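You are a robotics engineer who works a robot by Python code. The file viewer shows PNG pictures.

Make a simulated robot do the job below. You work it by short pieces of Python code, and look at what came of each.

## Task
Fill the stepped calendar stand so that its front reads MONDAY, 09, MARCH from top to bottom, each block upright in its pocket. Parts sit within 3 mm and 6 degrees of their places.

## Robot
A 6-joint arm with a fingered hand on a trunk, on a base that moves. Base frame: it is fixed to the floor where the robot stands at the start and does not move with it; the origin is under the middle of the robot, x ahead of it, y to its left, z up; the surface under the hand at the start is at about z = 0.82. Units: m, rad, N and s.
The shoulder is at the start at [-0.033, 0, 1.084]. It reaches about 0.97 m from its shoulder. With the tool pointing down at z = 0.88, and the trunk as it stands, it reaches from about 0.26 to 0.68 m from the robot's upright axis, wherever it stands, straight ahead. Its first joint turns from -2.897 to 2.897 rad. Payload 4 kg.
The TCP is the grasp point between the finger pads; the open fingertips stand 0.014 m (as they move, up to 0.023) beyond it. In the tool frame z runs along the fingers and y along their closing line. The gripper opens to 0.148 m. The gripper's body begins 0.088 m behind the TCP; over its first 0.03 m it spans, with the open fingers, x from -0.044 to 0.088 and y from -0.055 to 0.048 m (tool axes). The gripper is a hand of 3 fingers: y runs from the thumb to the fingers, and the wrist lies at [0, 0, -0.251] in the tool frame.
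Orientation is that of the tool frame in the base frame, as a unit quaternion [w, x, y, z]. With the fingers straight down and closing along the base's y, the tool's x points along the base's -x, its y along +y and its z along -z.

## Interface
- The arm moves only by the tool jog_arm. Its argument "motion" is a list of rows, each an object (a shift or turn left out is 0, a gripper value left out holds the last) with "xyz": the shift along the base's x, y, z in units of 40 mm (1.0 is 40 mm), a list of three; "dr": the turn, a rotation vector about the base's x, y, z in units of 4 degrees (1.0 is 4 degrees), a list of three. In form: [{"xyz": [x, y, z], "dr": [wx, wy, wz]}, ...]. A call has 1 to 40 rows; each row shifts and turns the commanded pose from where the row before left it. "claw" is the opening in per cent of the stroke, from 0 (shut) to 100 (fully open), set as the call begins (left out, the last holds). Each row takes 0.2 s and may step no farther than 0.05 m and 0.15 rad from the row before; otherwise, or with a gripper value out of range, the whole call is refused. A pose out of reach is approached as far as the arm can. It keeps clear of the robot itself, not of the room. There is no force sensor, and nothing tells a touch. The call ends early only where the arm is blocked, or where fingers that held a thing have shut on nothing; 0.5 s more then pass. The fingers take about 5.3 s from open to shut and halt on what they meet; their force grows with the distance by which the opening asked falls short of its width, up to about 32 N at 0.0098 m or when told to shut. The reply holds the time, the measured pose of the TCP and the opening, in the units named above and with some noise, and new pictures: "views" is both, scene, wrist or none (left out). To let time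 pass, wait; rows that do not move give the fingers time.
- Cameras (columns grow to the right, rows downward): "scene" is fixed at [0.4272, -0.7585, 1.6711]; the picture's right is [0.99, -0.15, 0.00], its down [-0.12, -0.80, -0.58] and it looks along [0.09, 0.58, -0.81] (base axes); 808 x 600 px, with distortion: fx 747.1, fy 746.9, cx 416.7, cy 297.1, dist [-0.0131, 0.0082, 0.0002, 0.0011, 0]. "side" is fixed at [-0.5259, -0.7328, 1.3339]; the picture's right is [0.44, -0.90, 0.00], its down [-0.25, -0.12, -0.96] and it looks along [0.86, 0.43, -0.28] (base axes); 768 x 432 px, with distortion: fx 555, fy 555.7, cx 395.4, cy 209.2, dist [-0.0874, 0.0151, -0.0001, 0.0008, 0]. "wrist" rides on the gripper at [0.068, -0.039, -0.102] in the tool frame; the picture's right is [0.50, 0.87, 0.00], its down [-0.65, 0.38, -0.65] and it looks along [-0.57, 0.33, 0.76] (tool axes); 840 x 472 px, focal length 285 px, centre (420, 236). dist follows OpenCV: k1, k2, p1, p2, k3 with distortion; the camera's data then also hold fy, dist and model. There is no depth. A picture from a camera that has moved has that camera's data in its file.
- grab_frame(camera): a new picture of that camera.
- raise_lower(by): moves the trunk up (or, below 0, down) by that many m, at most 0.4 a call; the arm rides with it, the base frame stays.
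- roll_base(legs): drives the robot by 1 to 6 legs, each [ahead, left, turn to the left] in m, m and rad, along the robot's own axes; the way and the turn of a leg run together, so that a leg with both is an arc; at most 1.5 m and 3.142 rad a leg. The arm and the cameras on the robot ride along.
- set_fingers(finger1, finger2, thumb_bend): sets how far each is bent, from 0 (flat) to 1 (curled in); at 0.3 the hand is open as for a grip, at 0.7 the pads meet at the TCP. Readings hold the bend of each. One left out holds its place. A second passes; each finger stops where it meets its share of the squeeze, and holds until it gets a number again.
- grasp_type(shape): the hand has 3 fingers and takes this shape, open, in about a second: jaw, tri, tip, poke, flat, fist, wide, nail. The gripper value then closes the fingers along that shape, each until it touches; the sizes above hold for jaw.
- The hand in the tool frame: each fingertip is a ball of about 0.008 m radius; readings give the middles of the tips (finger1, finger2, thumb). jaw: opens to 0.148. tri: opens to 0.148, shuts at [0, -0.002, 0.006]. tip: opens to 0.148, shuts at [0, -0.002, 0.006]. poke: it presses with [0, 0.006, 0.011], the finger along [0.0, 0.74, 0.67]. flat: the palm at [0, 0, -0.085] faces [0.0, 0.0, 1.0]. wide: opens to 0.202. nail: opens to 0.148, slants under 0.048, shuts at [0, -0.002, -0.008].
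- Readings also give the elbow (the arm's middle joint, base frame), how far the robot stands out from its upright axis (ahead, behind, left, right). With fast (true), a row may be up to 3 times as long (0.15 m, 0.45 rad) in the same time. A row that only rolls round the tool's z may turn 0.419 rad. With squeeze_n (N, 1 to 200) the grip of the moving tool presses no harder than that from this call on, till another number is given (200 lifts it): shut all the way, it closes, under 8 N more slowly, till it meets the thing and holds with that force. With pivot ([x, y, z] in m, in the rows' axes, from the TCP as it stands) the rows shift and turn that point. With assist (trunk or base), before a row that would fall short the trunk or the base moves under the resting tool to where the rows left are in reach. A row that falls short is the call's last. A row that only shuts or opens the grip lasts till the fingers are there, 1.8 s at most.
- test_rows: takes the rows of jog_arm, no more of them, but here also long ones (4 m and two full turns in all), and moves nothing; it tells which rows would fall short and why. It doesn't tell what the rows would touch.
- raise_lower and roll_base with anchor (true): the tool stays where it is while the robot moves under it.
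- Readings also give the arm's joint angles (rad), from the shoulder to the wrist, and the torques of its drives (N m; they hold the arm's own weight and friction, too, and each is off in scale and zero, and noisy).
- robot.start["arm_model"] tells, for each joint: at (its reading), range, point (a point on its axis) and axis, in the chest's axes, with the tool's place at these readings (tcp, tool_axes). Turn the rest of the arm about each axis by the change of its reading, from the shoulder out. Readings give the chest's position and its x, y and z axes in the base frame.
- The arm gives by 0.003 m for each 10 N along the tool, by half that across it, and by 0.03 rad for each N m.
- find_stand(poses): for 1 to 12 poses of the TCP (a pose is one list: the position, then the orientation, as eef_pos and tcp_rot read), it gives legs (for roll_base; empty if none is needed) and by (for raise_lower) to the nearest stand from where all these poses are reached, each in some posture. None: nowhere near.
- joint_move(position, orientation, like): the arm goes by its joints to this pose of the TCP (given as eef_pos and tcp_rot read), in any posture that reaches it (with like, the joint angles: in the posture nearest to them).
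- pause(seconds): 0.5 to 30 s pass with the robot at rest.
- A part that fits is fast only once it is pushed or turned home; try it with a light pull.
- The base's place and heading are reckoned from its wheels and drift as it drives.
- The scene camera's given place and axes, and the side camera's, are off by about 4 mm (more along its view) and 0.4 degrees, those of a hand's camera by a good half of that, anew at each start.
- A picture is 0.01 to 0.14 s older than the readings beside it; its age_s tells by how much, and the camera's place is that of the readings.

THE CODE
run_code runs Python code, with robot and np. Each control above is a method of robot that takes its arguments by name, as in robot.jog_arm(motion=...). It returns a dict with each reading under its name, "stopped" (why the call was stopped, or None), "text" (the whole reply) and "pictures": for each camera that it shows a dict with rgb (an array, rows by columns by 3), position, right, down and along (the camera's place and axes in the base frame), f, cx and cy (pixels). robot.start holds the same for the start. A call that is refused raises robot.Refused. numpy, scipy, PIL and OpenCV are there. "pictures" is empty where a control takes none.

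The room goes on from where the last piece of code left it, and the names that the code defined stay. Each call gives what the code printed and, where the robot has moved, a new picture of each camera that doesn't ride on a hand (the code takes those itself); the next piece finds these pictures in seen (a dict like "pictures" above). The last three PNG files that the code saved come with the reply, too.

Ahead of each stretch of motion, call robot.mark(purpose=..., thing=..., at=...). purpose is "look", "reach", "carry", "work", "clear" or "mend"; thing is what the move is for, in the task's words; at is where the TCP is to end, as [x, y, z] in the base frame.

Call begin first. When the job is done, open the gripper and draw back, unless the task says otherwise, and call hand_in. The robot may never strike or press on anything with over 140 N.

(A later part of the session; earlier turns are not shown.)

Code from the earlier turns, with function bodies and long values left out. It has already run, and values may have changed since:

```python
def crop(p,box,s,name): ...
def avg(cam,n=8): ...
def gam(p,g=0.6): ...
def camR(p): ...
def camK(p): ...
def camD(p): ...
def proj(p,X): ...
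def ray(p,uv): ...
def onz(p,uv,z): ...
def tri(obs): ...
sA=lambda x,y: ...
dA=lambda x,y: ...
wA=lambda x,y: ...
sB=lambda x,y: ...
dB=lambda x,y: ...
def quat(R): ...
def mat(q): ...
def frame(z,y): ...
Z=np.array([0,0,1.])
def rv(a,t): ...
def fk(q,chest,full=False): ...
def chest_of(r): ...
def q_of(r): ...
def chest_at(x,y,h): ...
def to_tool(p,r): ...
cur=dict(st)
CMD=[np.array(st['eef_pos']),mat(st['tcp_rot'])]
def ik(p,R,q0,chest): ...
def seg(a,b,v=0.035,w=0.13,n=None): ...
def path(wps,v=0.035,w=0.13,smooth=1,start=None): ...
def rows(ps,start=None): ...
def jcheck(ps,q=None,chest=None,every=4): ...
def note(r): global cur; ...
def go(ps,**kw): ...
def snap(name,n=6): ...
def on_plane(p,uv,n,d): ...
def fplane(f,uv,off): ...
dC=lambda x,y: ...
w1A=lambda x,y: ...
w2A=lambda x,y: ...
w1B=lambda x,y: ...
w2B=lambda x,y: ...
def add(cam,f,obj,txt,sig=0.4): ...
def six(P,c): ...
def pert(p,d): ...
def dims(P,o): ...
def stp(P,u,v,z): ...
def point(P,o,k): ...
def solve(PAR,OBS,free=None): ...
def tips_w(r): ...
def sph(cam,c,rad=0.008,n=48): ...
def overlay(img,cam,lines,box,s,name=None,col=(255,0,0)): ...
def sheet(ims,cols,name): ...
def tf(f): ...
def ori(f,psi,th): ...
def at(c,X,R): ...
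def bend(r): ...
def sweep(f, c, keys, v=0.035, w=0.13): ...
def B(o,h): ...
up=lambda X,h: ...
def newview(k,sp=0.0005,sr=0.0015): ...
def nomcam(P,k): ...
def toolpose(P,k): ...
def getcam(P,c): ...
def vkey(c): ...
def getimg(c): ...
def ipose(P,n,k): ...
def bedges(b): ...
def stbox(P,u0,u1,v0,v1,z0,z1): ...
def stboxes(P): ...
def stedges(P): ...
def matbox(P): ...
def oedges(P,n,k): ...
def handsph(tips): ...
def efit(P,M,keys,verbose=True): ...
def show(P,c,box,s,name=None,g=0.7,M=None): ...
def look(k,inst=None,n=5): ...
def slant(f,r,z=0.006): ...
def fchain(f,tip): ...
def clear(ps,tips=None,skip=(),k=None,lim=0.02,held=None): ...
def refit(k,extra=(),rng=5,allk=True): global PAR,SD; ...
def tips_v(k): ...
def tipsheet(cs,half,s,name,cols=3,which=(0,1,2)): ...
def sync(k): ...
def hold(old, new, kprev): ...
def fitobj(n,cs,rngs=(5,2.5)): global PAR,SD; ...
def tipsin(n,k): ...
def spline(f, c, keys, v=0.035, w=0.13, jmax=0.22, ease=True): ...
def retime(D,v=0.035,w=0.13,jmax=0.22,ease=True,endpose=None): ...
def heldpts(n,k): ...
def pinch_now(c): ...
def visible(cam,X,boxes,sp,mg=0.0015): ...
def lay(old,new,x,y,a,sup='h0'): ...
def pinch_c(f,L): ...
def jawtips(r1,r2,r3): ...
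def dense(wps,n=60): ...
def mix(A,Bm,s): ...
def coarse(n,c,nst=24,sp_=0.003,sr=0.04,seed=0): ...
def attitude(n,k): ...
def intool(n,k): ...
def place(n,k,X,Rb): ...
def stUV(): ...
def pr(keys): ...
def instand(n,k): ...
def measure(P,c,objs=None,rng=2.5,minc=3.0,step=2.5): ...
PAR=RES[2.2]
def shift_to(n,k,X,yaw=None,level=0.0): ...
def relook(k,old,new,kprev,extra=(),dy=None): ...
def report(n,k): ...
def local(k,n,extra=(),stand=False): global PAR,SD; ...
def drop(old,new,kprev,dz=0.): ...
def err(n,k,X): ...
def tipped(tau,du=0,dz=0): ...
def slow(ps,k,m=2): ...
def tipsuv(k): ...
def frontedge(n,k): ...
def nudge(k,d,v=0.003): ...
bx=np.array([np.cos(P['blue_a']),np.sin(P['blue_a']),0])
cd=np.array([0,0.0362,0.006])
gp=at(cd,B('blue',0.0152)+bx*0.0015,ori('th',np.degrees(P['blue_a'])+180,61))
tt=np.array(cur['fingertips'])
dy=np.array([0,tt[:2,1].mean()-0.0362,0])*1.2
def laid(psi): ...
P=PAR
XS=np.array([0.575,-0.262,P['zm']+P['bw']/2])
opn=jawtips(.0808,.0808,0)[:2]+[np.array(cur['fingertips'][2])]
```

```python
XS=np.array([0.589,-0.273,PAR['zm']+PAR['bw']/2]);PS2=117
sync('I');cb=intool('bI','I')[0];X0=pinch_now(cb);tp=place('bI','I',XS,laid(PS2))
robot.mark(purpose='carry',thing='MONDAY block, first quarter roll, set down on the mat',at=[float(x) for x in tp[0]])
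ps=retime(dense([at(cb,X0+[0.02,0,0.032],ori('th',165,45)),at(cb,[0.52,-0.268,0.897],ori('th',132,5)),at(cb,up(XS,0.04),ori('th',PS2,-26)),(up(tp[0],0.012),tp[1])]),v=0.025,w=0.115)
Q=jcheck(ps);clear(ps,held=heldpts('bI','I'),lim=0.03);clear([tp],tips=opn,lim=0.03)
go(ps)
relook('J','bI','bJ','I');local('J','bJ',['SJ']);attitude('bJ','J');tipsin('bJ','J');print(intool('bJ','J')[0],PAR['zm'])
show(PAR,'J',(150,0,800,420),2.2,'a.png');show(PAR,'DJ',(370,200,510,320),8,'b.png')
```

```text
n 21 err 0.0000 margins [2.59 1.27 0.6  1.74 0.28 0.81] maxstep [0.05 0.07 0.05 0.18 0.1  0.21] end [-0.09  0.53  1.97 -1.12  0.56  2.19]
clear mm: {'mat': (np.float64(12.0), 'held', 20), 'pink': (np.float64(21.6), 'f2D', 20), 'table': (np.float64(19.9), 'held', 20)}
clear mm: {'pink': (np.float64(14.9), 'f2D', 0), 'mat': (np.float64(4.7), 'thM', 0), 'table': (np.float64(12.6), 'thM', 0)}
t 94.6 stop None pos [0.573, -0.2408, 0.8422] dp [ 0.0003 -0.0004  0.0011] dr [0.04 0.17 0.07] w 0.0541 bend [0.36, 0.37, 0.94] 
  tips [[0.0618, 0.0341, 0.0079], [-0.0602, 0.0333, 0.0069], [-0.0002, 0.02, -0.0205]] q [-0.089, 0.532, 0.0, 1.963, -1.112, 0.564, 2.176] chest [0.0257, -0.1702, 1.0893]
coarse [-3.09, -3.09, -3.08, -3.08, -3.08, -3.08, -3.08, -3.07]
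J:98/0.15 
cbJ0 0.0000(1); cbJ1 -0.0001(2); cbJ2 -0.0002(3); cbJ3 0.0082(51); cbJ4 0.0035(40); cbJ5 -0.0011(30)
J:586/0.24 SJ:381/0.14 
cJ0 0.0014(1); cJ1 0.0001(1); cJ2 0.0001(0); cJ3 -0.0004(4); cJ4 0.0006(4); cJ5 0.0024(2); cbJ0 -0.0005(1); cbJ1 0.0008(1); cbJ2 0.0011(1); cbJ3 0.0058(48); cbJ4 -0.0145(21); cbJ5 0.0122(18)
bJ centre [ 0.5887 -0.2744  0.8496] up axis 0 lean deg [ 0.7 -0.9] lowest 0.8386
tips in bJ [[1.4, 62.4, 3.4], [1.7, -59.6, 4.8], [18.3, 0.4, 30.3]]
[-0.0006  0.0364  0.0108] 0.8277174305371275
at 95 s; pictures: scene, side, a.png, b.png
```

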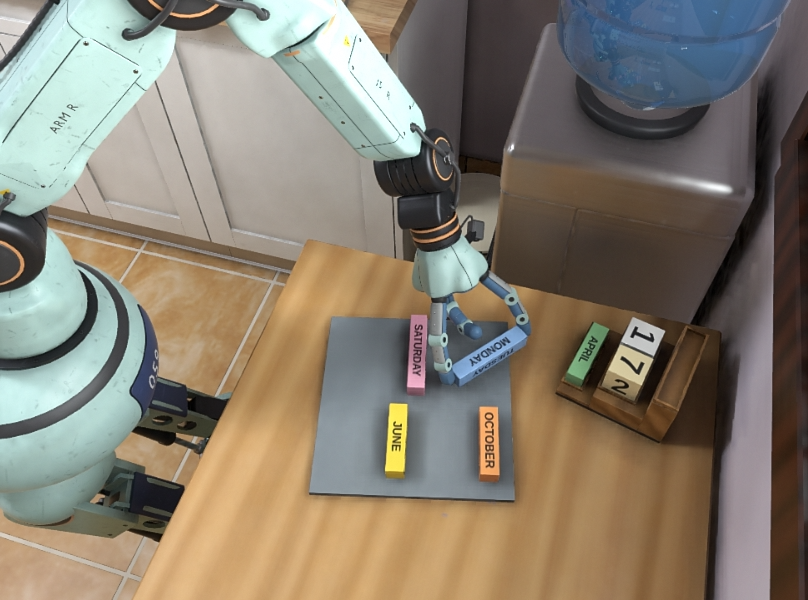

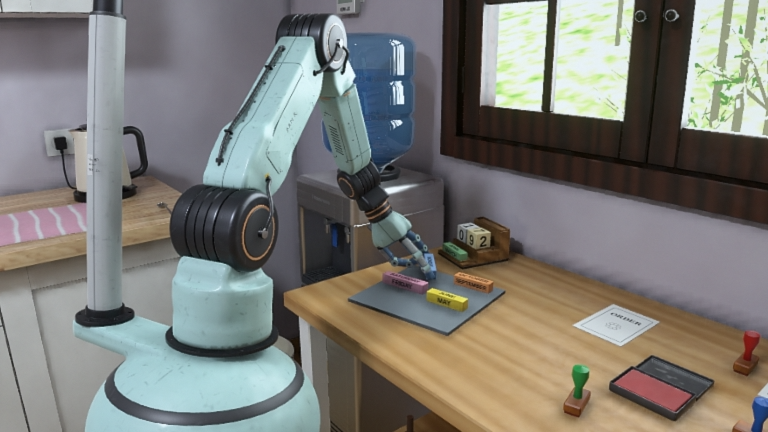

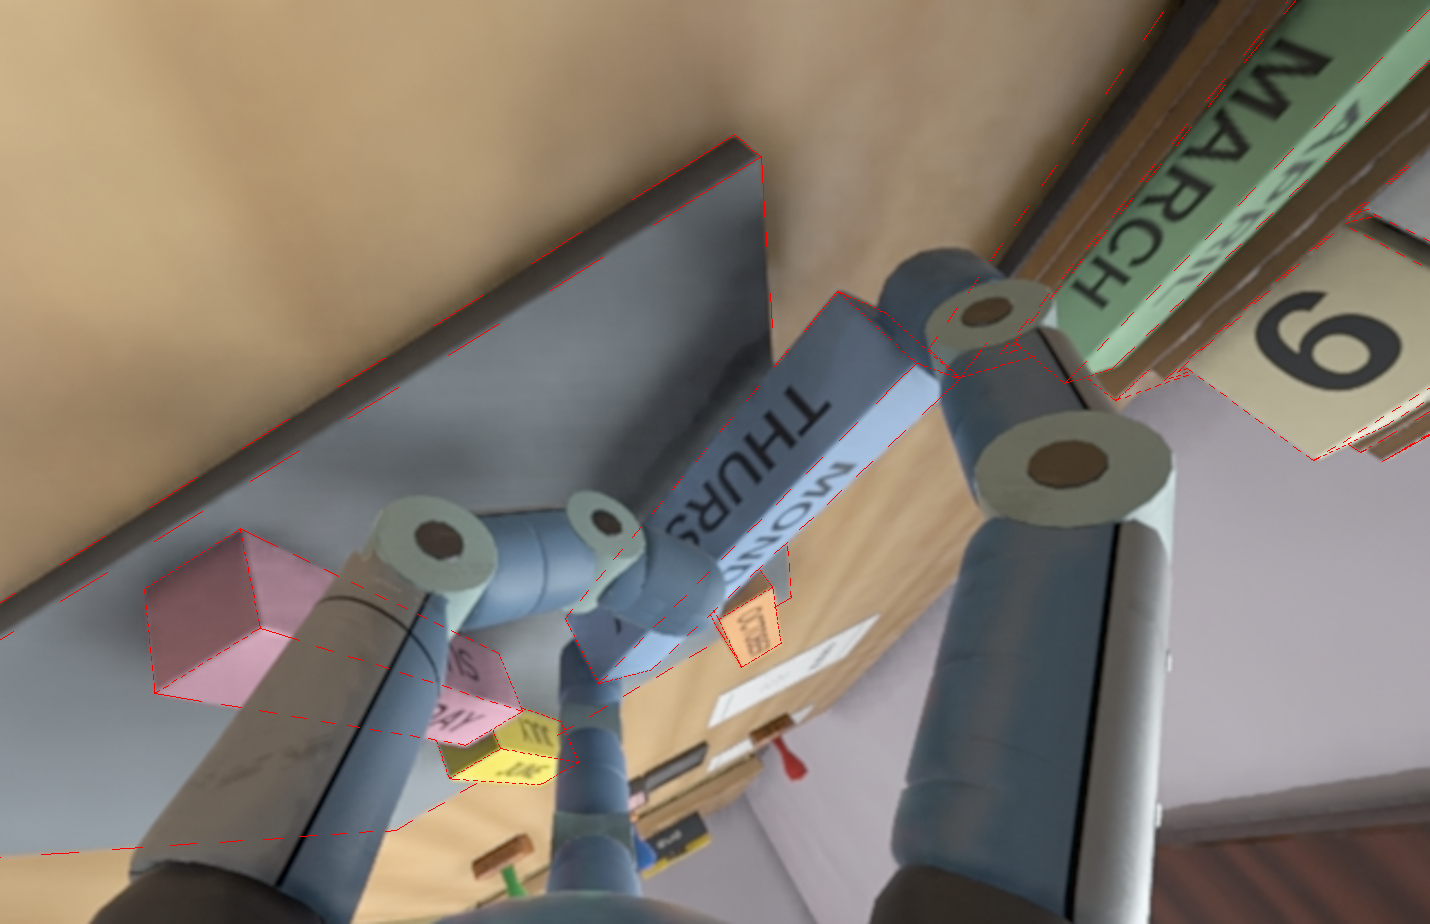

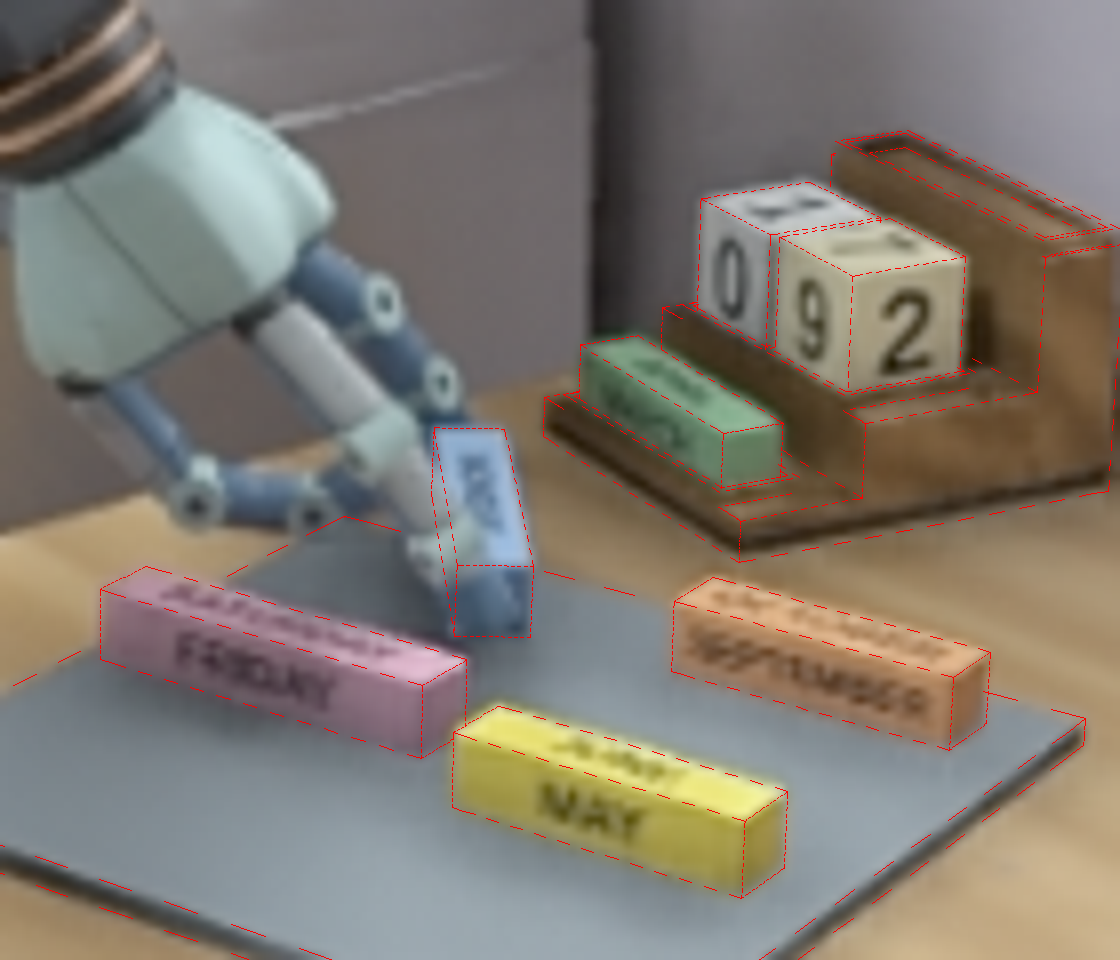

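```python
sync('J');go(path([(up(CMD[0],-0.0112),CMD[1],0.004)]))
robot.mark(purpose='clear',thing='MONDAY block',at=[float(x) for x in up(CMD[0],0.04)])
note(robot.set_fingers(finger1=0.31,finger2=0.31))
c,R,h=ipose(PAR,'bJ','J')
lay('bJ','bK',c[0],c[1],np.arctan2(R[1,2],R[0,2]),'zm');look('K');fitobj('bK',['SK']);local('K','bK',['SK']);tipsin('bK','K')
P=PAR;ps3=np.degrees(P['bK_a'])+180;g_=-np.array([np.cos(P['bK_a']),np.sin(P['bK_a']),0]);G2=np.array([P['bK_x'],P['bK_y'],P['zm']+0.0125])+g_*0.004
gp=at(cd,G2,ori('th',ps3,-17));hv=(up(gp[0],0.03),gp[1]);sync('K')
ps=retime(dense([(up(CMD[0],0.03),CMD[1]),at(cd,up(G2,0.06),ori('th',150,-15)),at(cd,up(G2,0.068),ori('th',210,-4)),at(cd,up(G2,0.055),ori('th',275,-12)),hv]),v=0.02,w=0.14)
Q=jcheck(ps+[gp]);clear(ps,lim=0.05);clear([gp],lim=0.03)
```

```text
t 95.8 stop None pos [0.5714, -0.2404, 0.8307] dp [-0.0011  0.0007  0.0011] dr [0.   0.   0.23] w 0.0539 bend [0.36, 0.37, 0.94] 
  tips [[0.0618, 0.0341, 0.0079], [-0.0602, 0.0333, 0.0069], [-0.0002, 0.02, -0.0205]] q [-0.089, 0.557, 0.0, 1.96, -1.141, 0.553, 2.211] chest [0.0257, -0.1701, 1.0893]
t 97.1 stop None pos [0.5715, -0.2404, 0.8309] dp [-0.001   0.0007  0.0013] dr [ 0.01 -0.02  0.12] w 0.0623 bend [0.32, 0.32, 0.96] 
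  tips [[0.0675, 0.0373, 0.0083], [-0.0682, 0.0369, 0.0073], [-0.0002, 0.0228, -0.0257]] q [-0.089, 0.557, 0.0, 1.96, -1.143, 0.553, 2.211] chest [0.0256, -0.1701, 1.0893]
SK:84/0.12 
bK_x 0.5902(2); bK_y -0.2756(1); bK_a 2.0395(46)
K:494/0.25 SK:382/0.16 
cK0 0.0009(1); cK1 0.0004(1); cK2 -0.0001(1); cK3 0.0014(4); cK4 0.0029(6); cK5 0.0010(2); bK_x 0.5900(1); bK_y -0.2761(1); bK_a 2.0308(21)
tips in bK [[3.2, -67.5, 3.5], [2.5, 68.2, 4.4], [32.0, 0.5, 25.7]]
n 31 err 0.0000 margins [2.5  1.25 0.55 1.73 0.84 0.47] maxstep [0.04 0.05 0.07 0.13 0.06 0.21] end [ 0.34  0.81  1.29  0.29  1.12 -2.53]
clear mm: {'bK': (np.float64(4.0), 'f1D', 0), 'pink': (np.float64(18.5), 'f2D', 0), 'yellow': (np.float64(48.5), 'f2D', 0), 'orange': (np.float64(41.6), 'thM', 29), 'mat': (np.float64(15.4), 'f2D', 0), 'table': (np.float64(22.1), 'f1D', 0), 'gP': (np.float64(46.6), 'f2D', 22)}
clear mm: {'bK': (np.float64(1.9), 'f1D', 0), 'pink': (np.float64(20.5), 'f1D', 0), 'orange': (np.float64(27.7), 'thM', 0), 'mat': (np.float64(2.7), 'f1D', 0), 'table': (np.float64(10.6), 'f1D', 0)}
at 97 s; pictures: scene, side
```

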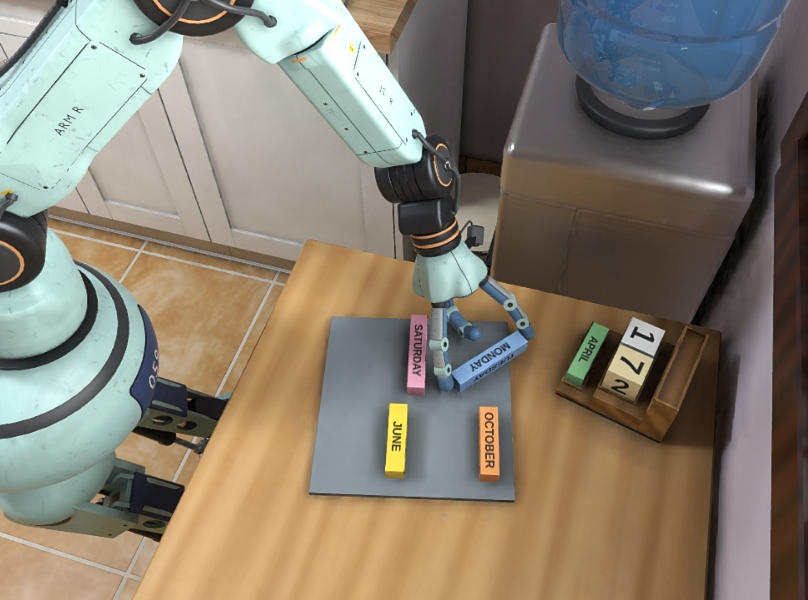

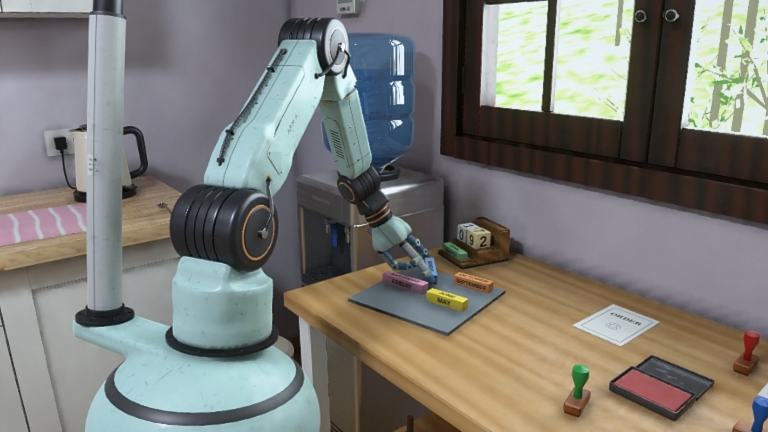

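```python
import inspect
robot.mark(purpose='reach',thing='MONDAY block (blue bar)',at=gp[0].tolist())
r=go(ps)
look('L');local('L','bK',['SL']);tipsin('bK','L')
show(PAR,'L',(0,0,840,472),1.5,'a.png',1.0)
show(PAR,'SL',(400,250,740,500),3,'b.png',1.0)
```

```text
t 103.6 stop None pos [0.6081, -0.3119, 0.8657] dp [0.0002 0.0004 0.0003] dr [0.24 0.08 0.08] w 0.0678 bend [0.31, 0.31, 0.92] 
  tips [[0.0701, 0.0403, 0.0062], [-0.0689, 0.0397, 0.0063], [0.0003, 0.0224, -0.0334]] q [0.349, 0.771, 0.0, 1.278, 0.284, 1.176, -2.524] chest [0.0257, -0.1701, 1.0893]
L:771/0.47 SL:263/0.17 
cL0 0.0001(1); cL1 0.0003(1); cL2 -0.0001(0); cL3 0.0002(7); cL4 -0.0005(4); cL5 -0.0010(2); bK_x 0.5898(1); bK_y -0.2754(1); bK_a 2.0534(29)
tips in bK [[-0.4, 70.3, 32.6], [-3.7, -68.6, 32.4], [-30.6, 1.2, 65.2]]
at 104 s; pictures: scene, side, a.png, b.png
```

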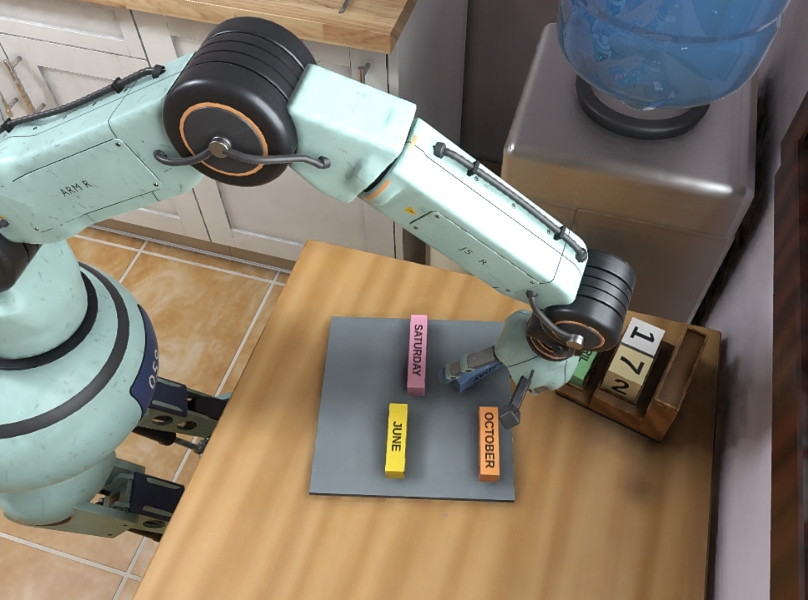

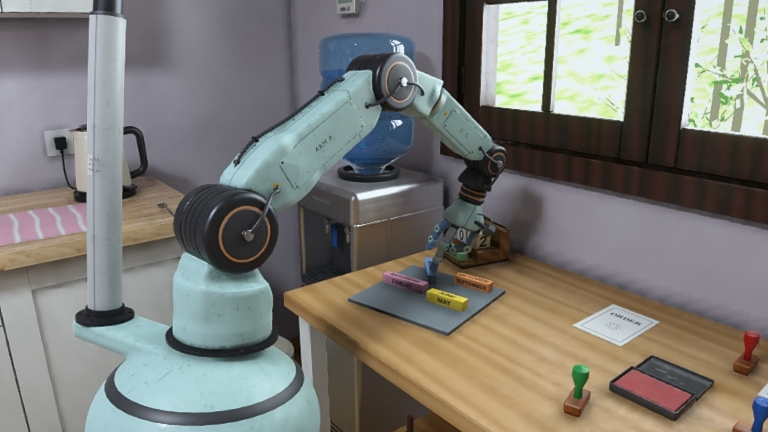

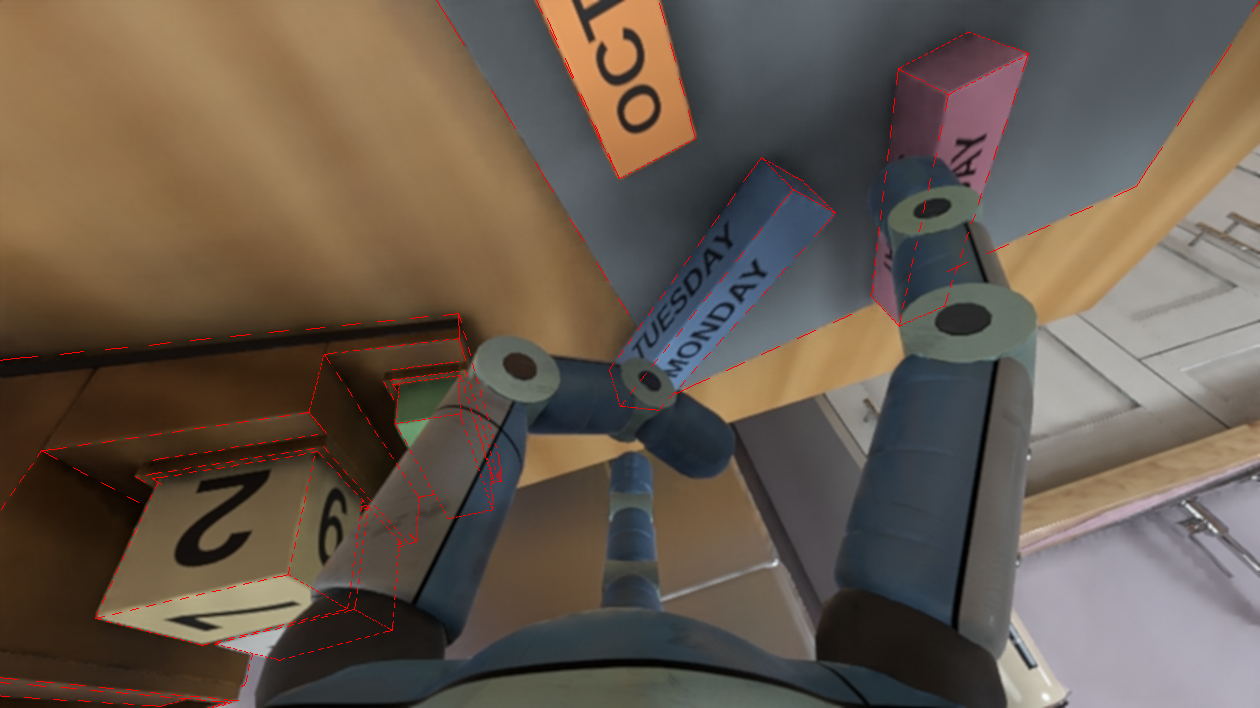

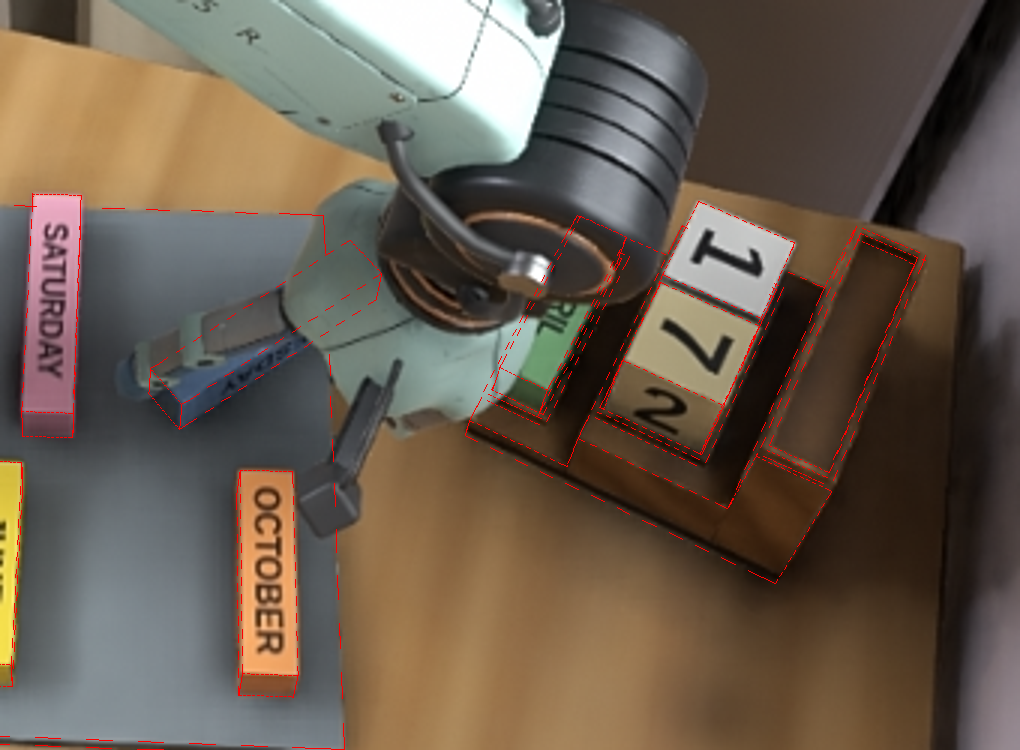

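```python
P=PAR;a=P['bK_a'];g=-np.array([np.cos(a),np.sin(a),0]);ps3=np.degrees(a)+180
G2=np.array([P['bK_x'],P['bK_y'],P['zm']+0.0125])+0.004*g
sync('L');gp=at(cd,G2,ori('th',ps3,-17))
# centre the two tips on the bar
t=np.array(cur['fingertips']);gp=(gp[0]-gp[1][:,0]*(t[0,0]+t[1,0])/2*0.5,gp[1])
ps=path([(gp[0],gp[1],0.01)],smooth=1)
print(len(ps),gp[0]-CMD[0]);jcheck(ps);clear(ps)
r=go(ps)
look('M');local('M','bK',['SM']);tipsin('bK','M')
show(PAR,'M',(300,0,760,330),2.5,'a.png',1.0)
```

```text
5 [ 0.0004  0.0022 -0.0296]
n 5 err 0.0000 margins [2.51 1.24 1.25 2.58 0.84 0.45] maxstep [0.   0.02 0.   0.   0.02 0.01] end [ 0.34  0.82  1.28  0.28  1.12 -2.55]
clear mm: {'bK': (np.float64(4.1), 'f2D', 4), 'pink': (np.float64(18.0), 'f1D', 3), 'mat': (np.float64(5.2), 'f1D', 4), 'table': (np.float64(12.8), 'f2D', 4)}
t 105.1 stop None pos [0.6079, -0.3095, 0.8361] dp [-0.0009  0.0015  0.0007] dr [ 0.33 -0.23 -0.56] w 0.0678 bend [0.31, 0.31, 0.93] 
  tips [[0.0701, 0.0403, 0.0062], [-0.0689, 0.0397, 0.0063], [0.0003, 0.0224, -0.0334]] q [0.342, 0.813, 0.0, 1.29, 0.291, 1.121, -2.546] chest [0.0257, -0.1701, 1.0893]
M:613/0.39 SM:247/0.17 
cM0 -0.0005(1); cM1 0.0006(1); cM2 -0.0004(0); cM3 0.0004(7); cM4 0.0003(3); cM5 0.0002(2); bK_x 0.5899(1); bK_y -0.2754(1); bK_a 2.0443(22)
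tips in bK [[0.6, 70.0, 2.2], [0.2, -69.0, 2.7], [-28.0, 0.3, 35.2]]
at 105 s; pictures: scene, side, a.png
```

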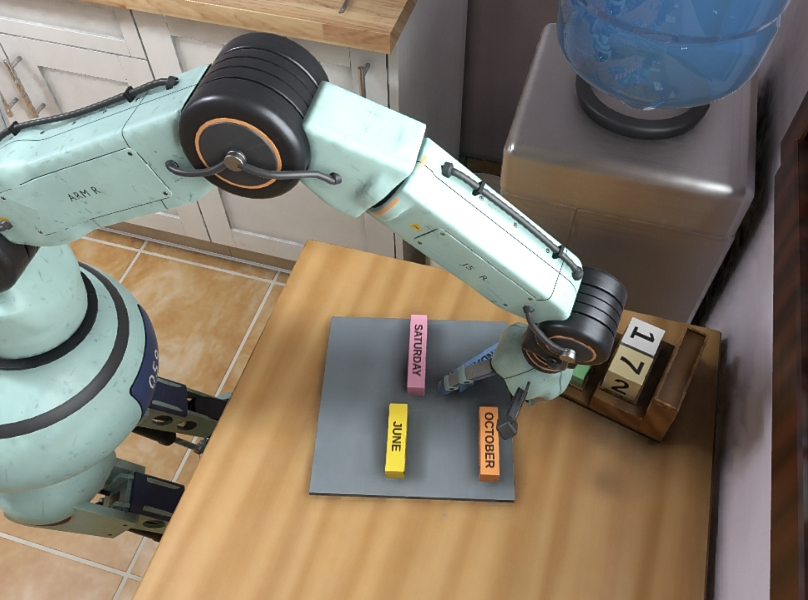

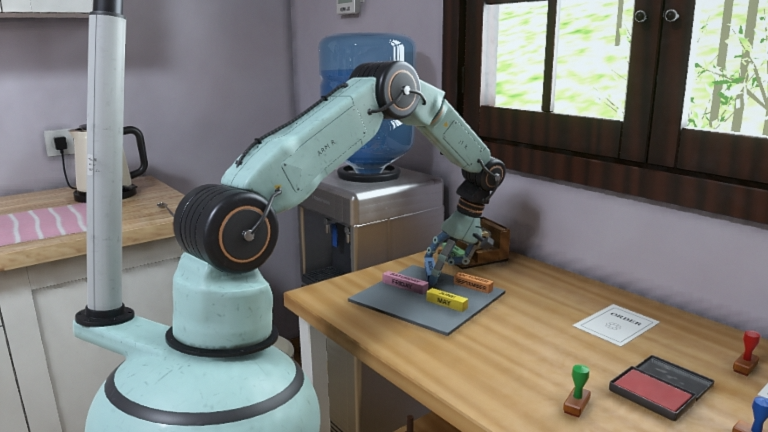

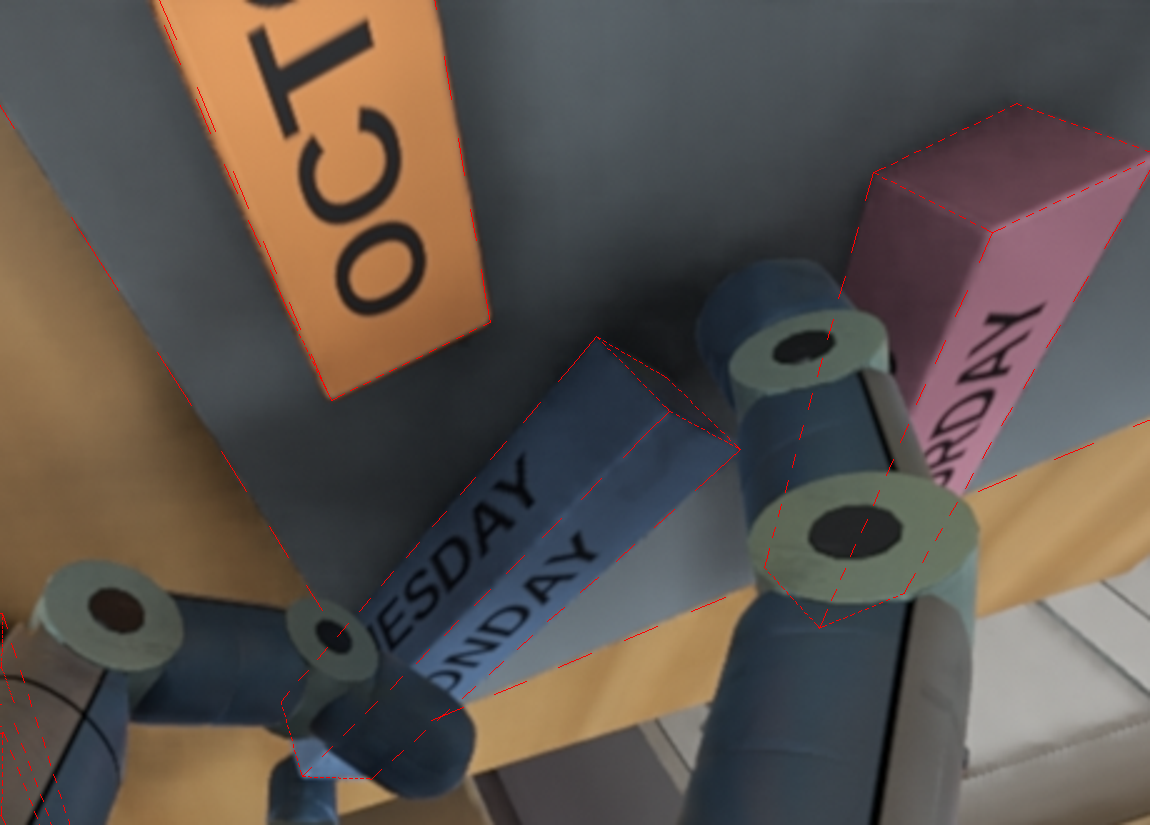

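```python
r=robot.set_fingers(finger1=0.5,finger2=0.5);note(r)
relook('N','bK','bN','M');local('N','bN',['SN']);report('bN','N')
show(PAR,'N',(300,0,760,330),2.5,'a.png',1.0)
```

```text
t 106.1 stop None pos [0.6079, -0.3093, 0.836] dp [-0.0009  0.0017  0.0006] dr [ 0.33 -0.23 -0.56] w 0.061 bend [0.36, 0.36, 0.93] 
  tips [[0.0614, 0.0342, 0.0083], [-0.0611, 0.0344, 0.0074], [0.0003, 0.0224, -0.0334]] q [0.342, 0.813, 0.0, 1.29, 0.291, 1.122, -2.548] chest [0.0255, -0.1701, 1.0893]
coarse [-2.41, -2.41, -2.41, -2.41, -2.41, -2.41, -2.41, -2.41]
N:86/0.16 
cbN0 -0.0001(1); cbN1 0.0001(2); cbN2 -0.0001(3); cbN3 -0.0049(58); cbN4 0.0067(50); cbN5 -0.0040(36)
N:592/0.42 SN:248/0.18 
cN0 0.0008(1); cN1 -0.0006(1); cN2 0.0009(0); cN3 0.0002(7); cN4 -0.0002(4); cN5 -0.0023(2); cbN0 0.0000(1); cbN1 -0.0002(2); cbN2 -0.0003(2); cbN3 -0.0068(58); cbN4 0.0108(36); cbN5 -0.0062(24)
bN centre uvz [-0.091  -0.0669  0.8382] bottom corners [[-0.0587, -0.0217, 0.8271], [-0.1045, -0.1208, 0.8274], [-0.0779, -0.0128, 0.8277], [-0.1238, -0.1119, 0.828]]
bN centre [ 0.5908 -0.2762  0.8382] up axis 2 lean deg [ 0.8 -1.2] lowest 0.8271
tips in bN [[-3.6, 61.9, -0.6], [-3.2, -60.6, 1.3], [-26.0, 1.0, 36.9]]
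in tool [-0.0005  0.0375  0.0091]
at 106 s; pictures: scene, side, a.png
```

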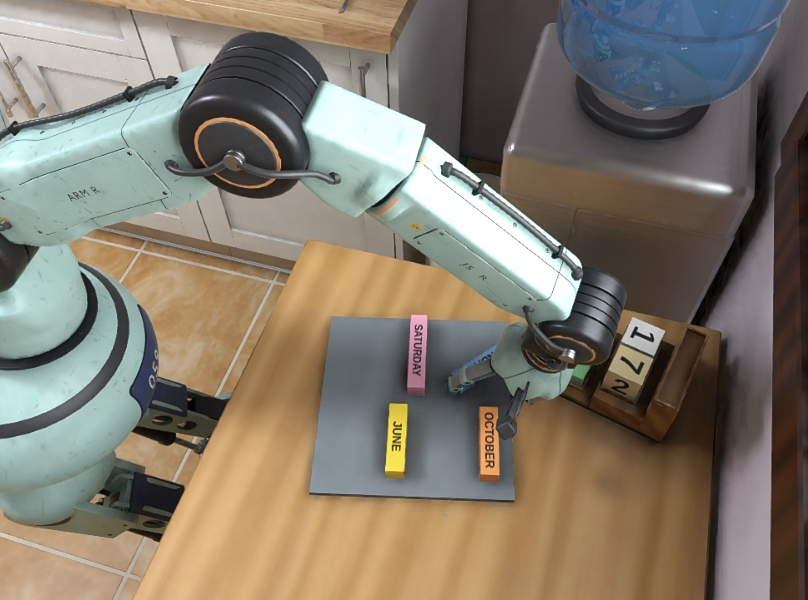

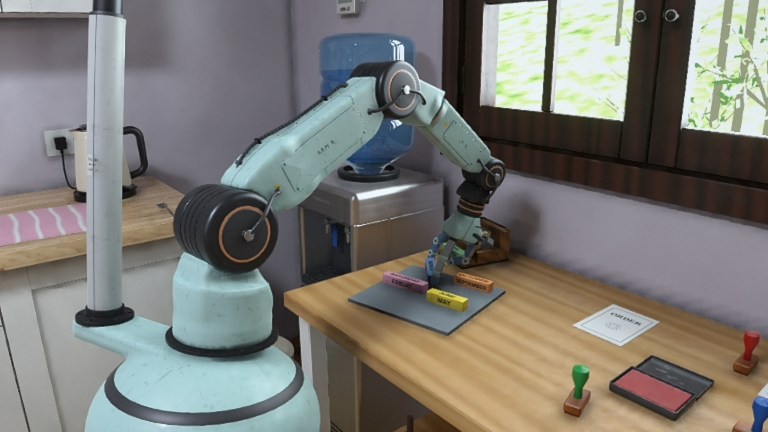

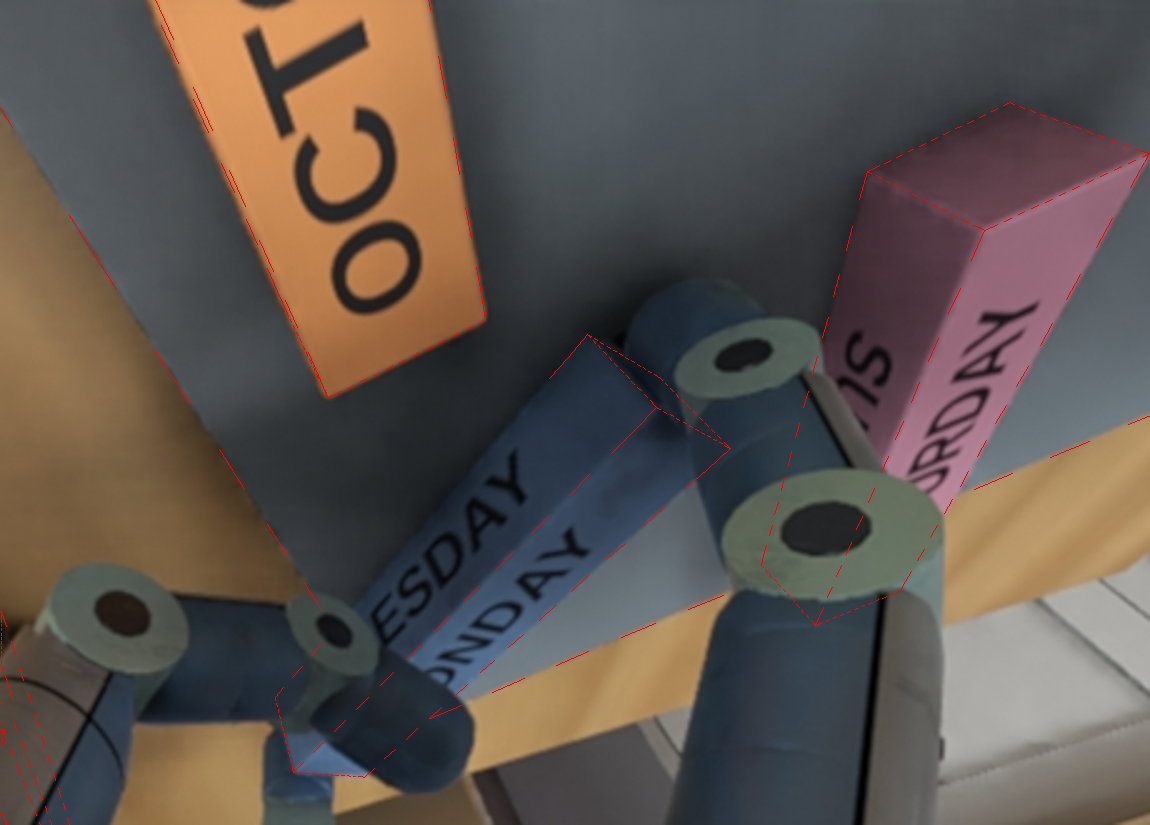

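```python
P=PAR;U,V=stUV()
XT=stp(P,P['u3'],0,P['h3']+P['bw']/2);RT=np.c_[-Z,-V,-U];print(np.linalg.det(RT))
if np.linalg.det(RT)<0: RT=np.c_[-Z,V,-U]
tg=place('bN','N',XT,RT);print(tg)
robot.mark(purpose='carry',thing='MONDAY block (blue bar)',at=tg[0].tolist())
sync('N')
r=go(path([(CMD[0]+Z*0.022,CMD[1],0.008)],smooth=1))
relook('O','bN','bO','N');local('O','bO',['SO']);report('bO','O')
show(PAR,'O',(300,0,760,330),2.5,'a.png',1.0)
tg=place('bO','O',XT,RT);print(tg)
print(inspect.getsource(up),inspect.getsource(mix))
```

```text
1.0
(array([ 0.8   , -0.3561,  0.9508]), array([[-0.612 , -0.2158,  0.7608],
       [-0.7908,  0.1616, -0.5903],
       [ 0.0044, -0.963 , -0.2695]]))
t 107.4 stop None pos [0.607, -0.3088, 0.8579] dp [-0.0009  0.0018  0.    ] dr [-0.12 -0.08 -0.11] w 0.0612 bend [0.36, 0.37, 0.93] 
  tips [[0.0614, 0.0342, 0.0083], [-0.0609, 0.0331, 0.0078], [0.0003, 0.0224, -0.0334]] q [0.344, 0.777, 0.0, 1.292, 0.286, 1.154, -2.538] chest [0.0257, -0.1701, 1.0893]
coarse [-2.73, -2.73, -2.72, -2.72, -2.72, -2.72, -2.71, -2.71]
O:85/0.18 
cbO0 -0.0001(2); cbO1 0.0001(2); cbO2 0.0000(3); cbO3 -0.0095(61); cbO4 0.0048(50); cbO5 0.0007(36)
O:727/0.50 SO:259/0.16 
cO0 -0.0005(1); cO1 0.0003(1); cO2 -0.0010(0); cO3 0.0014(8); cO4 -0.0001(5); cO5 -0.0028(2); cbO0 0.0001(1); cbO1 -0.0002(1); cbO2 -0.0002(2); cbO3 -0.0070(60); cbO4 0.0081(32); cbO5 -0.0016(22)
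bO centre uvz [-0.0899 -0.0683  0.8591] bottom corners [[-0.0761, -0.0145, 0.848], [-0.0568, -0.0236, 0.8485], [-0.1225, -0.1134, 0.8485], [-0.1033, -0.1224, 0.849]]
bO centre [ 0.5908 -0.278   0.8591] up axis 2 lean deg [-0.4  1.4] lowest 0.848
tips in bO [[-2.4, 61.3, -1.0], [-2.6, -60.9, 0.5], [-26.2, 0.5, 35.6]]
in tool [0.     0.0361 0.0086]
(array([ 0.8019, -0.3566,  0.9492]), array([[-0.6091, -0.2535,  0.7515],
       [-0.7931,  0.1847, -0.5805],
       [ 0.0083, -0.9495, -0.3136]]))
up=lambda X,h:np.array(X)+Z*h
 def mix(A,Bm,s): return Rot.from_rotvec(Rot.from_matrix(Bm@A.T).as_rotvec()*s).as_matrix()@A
at 107 s; pictures: scene, side, a.png
```

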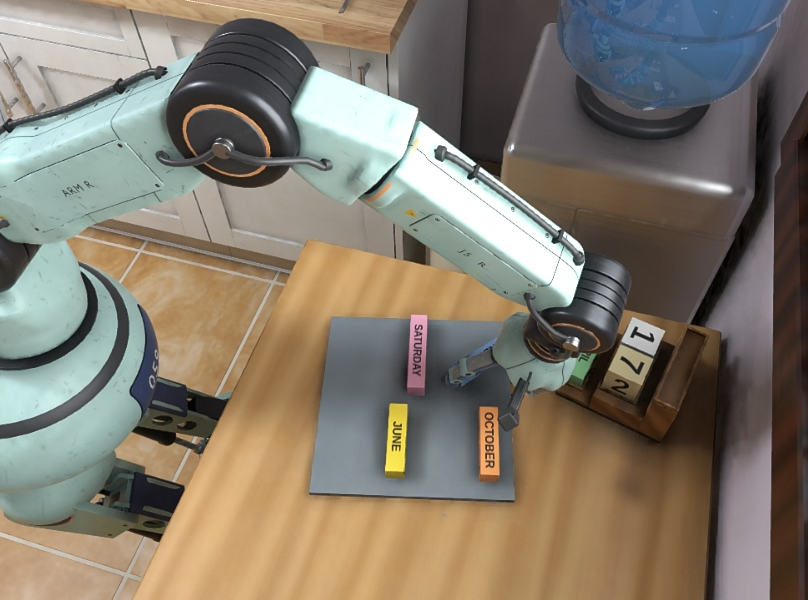

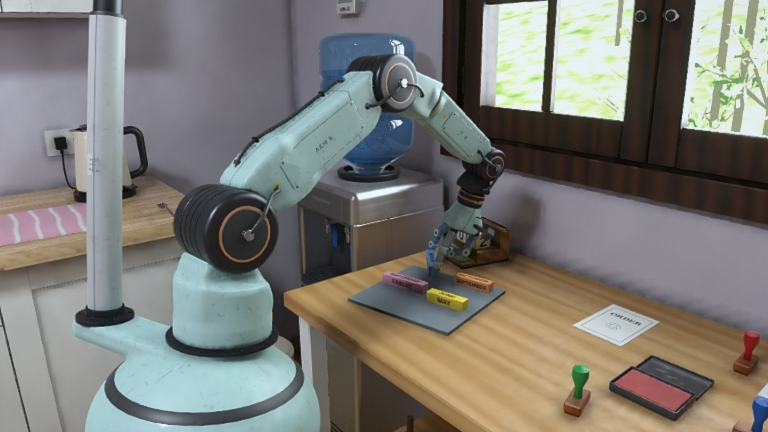

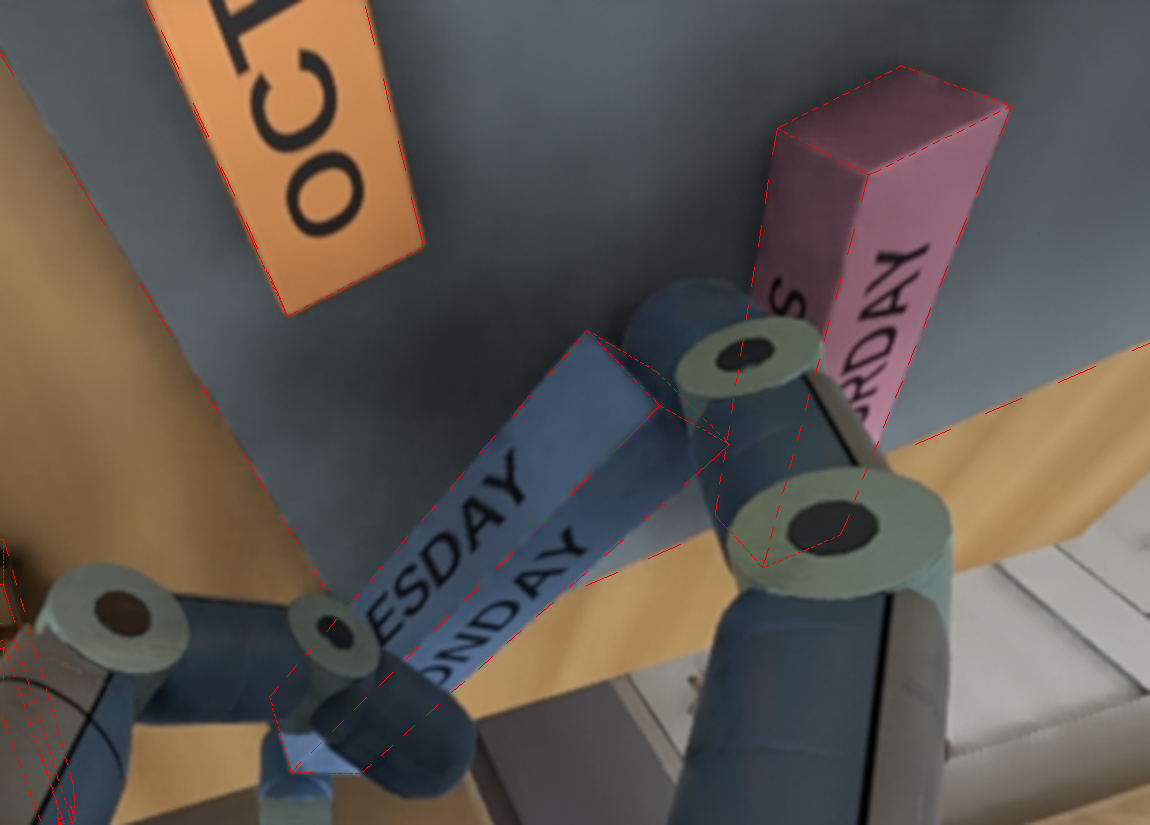

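```python
c,_=intool('bO','O');c0=CMD[0]+CMD[1]@c;sa=np.degrees(PAR['st_a'])
def L_(s,z): x=c0+(XT-c0)*s;x[2]=z;return x
wps=[at(c,L_(0.05,0.895),ori('th',-63,-10)),
     at(c,L_(0.30,0.940),ori('th',-65,15)),
     at(c,L_(0.62,0.958),ori('th',-62,42)),
     at(c,L_(0.88,0.955),ori('th',-48,63)),
     (tg[0]+Z*0.028,tg[1]),(tg[0]+Z*0.016,tg[1])]
ps=retime(dense(wps),0.025,0.09)
Q=jcheck(ps);print(Q[::2].round(2))
clear(ps,held=heldpts('bO','O'),lim=0.04)
clear([tg],held=heldpts('bO','O'),lim=0.04);clear([tg],lim=0.04)
print(robot.test_rows(motion=rows(ps))['text'])
```

```text
n 22 err 0.0000 margins [2.52 1.31 0.98 0.61 0.86 0.48] maxstep [0.03 0.05 0.03 0.19 0.04 0.14] end [ 0.07  0.73  1.58 -2.25  0.73 -0.54]
[[ 0.34  0.75  1.3   0.27  1.15 -2.52]
 [ 0.3   0.66  1.34  0.16  1.09 -2.42]
 [ 0.25  0.6   1.36  0.01  1.   -2.27]
 [ 0.19  0.56  1.38 -0.18  0.92 -2.09]
 [ 0.14  0.56  1.38 -0.41  0.87 -1.91]
 [ 0.08  0.57  1.38 -0.65  0.83 -1.71]
 [ 0.04  0.6   1.38 -0.92  0.81 -1.5 ]
 [ 0.02  0.62  1.43 -1.22  0.76 -1.29]
 [ 0.02  0.64  1.49 -1.54  0.72 -1.06]
 [ 0.04  0.66  1.54 -1.9   0.7  -0.8 ]
 [ 0.07  0.71  1.58 -2.24  0.72 -0.55]]
clear mm: {'pink': (np.float64(33.4), 'f1D', 0), 'orange': (np.float64(36.0), 'held', 0), 'mat': (np.float64(30.0), 'held', 0), 'table': (np.float64(37.8), 'held', 0), 'st12': (np.float64(11.1), 'held', 21), 'st15': (np.float64(11.1), 'held', 21), 'st14': (np.float64(11.1), 'held', 21), 'st2': (np.float64(16.0), 'held', 21), 'st13': (np.float64(11.1), 'held', 21), 'wC': (np.float64(29.3), 'held', 21), 'cP': (np.float64(28.3), 'held', 21)}
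clear mm: {'wC': (np.float64(19.9), 'f2M', 0), 'cP': (np.float64(20.6), 'f1M', 0), 'st2': (np.float64(-0.0), 'held', 0), 'st12': (np.float64(1.2), 'held', 0), 'st13': (np.float64(1.2), 'held', 0), 'st14': (np.float64(-0.6), 'f1D', 0), 'st15': (np.float64(-1.2), 'f2D', 0)}
clear mm: {'wC': (np.float64(19.9), 'f2M', 0), 'cP': (np.float64(20.6), 'f1M', 0), 'st2': (np.float64(3.5), 'f2D', 0), 'st12': (np.float64(1.6), 'f2D', 0), 'st13': (np.float64(5.2), 'f1D', 0), 'st14': (np.float64(-0.6), 'f1D', 0), 'st15': (np.float64(-1.2), 'f2D', 0)}
every row is in reach
fingertips at the last pose, as now bent (base frame): [[0.763, -0.404, 0.931], [0.837, -0.306, 0.931], [0.771, -0.332, 0.955]]
at 107 s; pictures: scene, side
```

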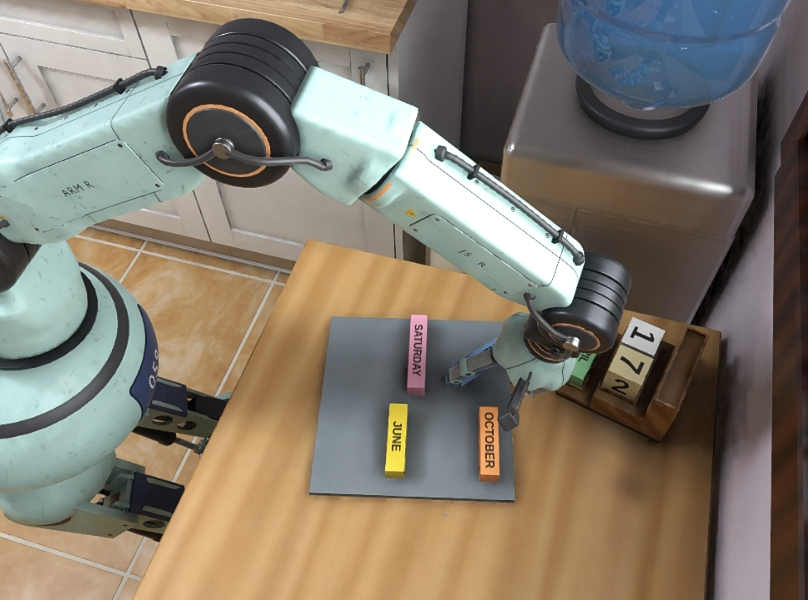

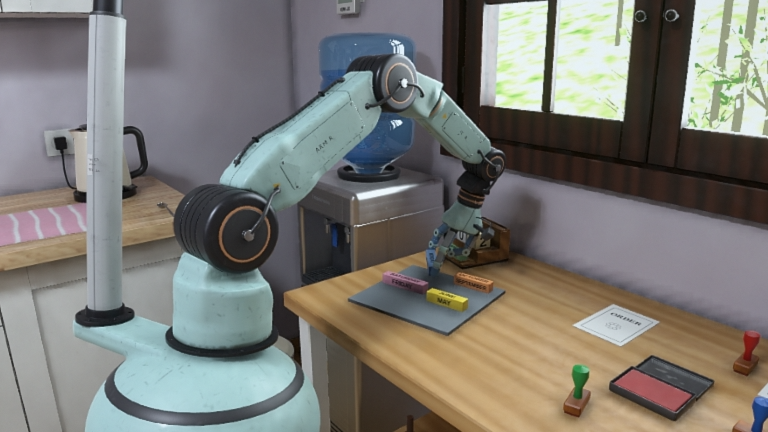

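```python
r=go(ps)
relook('P','bO','bP','O',dy=np.array([0,0.002,0]));local('P','bP',['SP'],True);report('bP','P');err('bP','P',XT);tipsuv('P')
show(PAR,'P',(200,0,840,400),2,'a.png',0.8)
show(PAR,'SP',(590,270,740,450),6,'b.png',0.8)
```

```text
t 112.2 stop None pos [0.8032, -0.3565, 0.9652] dp [ 0.0013  0.0001 -0.    ] dr [ 0.    0.17 -0.21] w 0.0612 bend [0.36, 0.37, 0.94] 
  tips [[0.0614, 0.0342, 0.0083], [-0.0609, 0.0331, 0.0078], [0.0003, 0.0224, -0.0334]] q [0.072, 0.73, 0.0, 1.573, -2.238, 0.733, -0.548] chest [0.0259, -0.1701, 1.0893]
coarse [-2.85, -2.85, -2.85, -2.85, -2.85, -2.85, -2.84, -2.84]
P:87/0.16 
cbP0 0.0002(1); cbP1 -0.0003(2); cbP2 -0.0002(3); cbP3 0.0169(61); cbP4 0.0088(50); cbP5 -0.0051(34)
P:322/0.32 SP:304/0.16 
cP0 0.0003(1); cP1 0.0004(2); cP2 0.0004(1); cP3 0.0008(10); cP4 -0.0014(10); cP5 -0.0025(9); cbP0 0.0001(1); cbP1 -0.0001(2); cbP2 0.0001(2); cbP3 0.0147(62); cbP4 0.0058(37); cbP5 -0.0011(25); st_x 0.7039(1); st_y -0.2796(1); st_a -0.6713(13)
bP centre uvz [ 0.1212 -0.0006  0.9289] bottom corners [[0.1113, 0.0539, 0.9175], [0.1326, 0.0537, 0.918], [0.1103, -0.0552, 0.9185], [0.1316, -0.0554, 0.919]]
bP centre [ 0.7984 -0.3555  0.9289] up axis 0 lean deg [-0.9  1.4] lowest 0.9175
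tips in bP [[-1.7, 61.0, -2.0], [-2.6, -61.3, 0.6], [-26.6, 0.6, 34.6]]
in tool [0.0004 0.0359 0.0081]
error uvz mm [-0.   -0.98 16.65]
tips uvz [[0.1225, -0.0616, 0.9311], [0.121, 0.0607, 0.9309], [0.0859, -0.0007, 0.9546]]
at 112 s; pictures: scene, side, a.png, b.png
```

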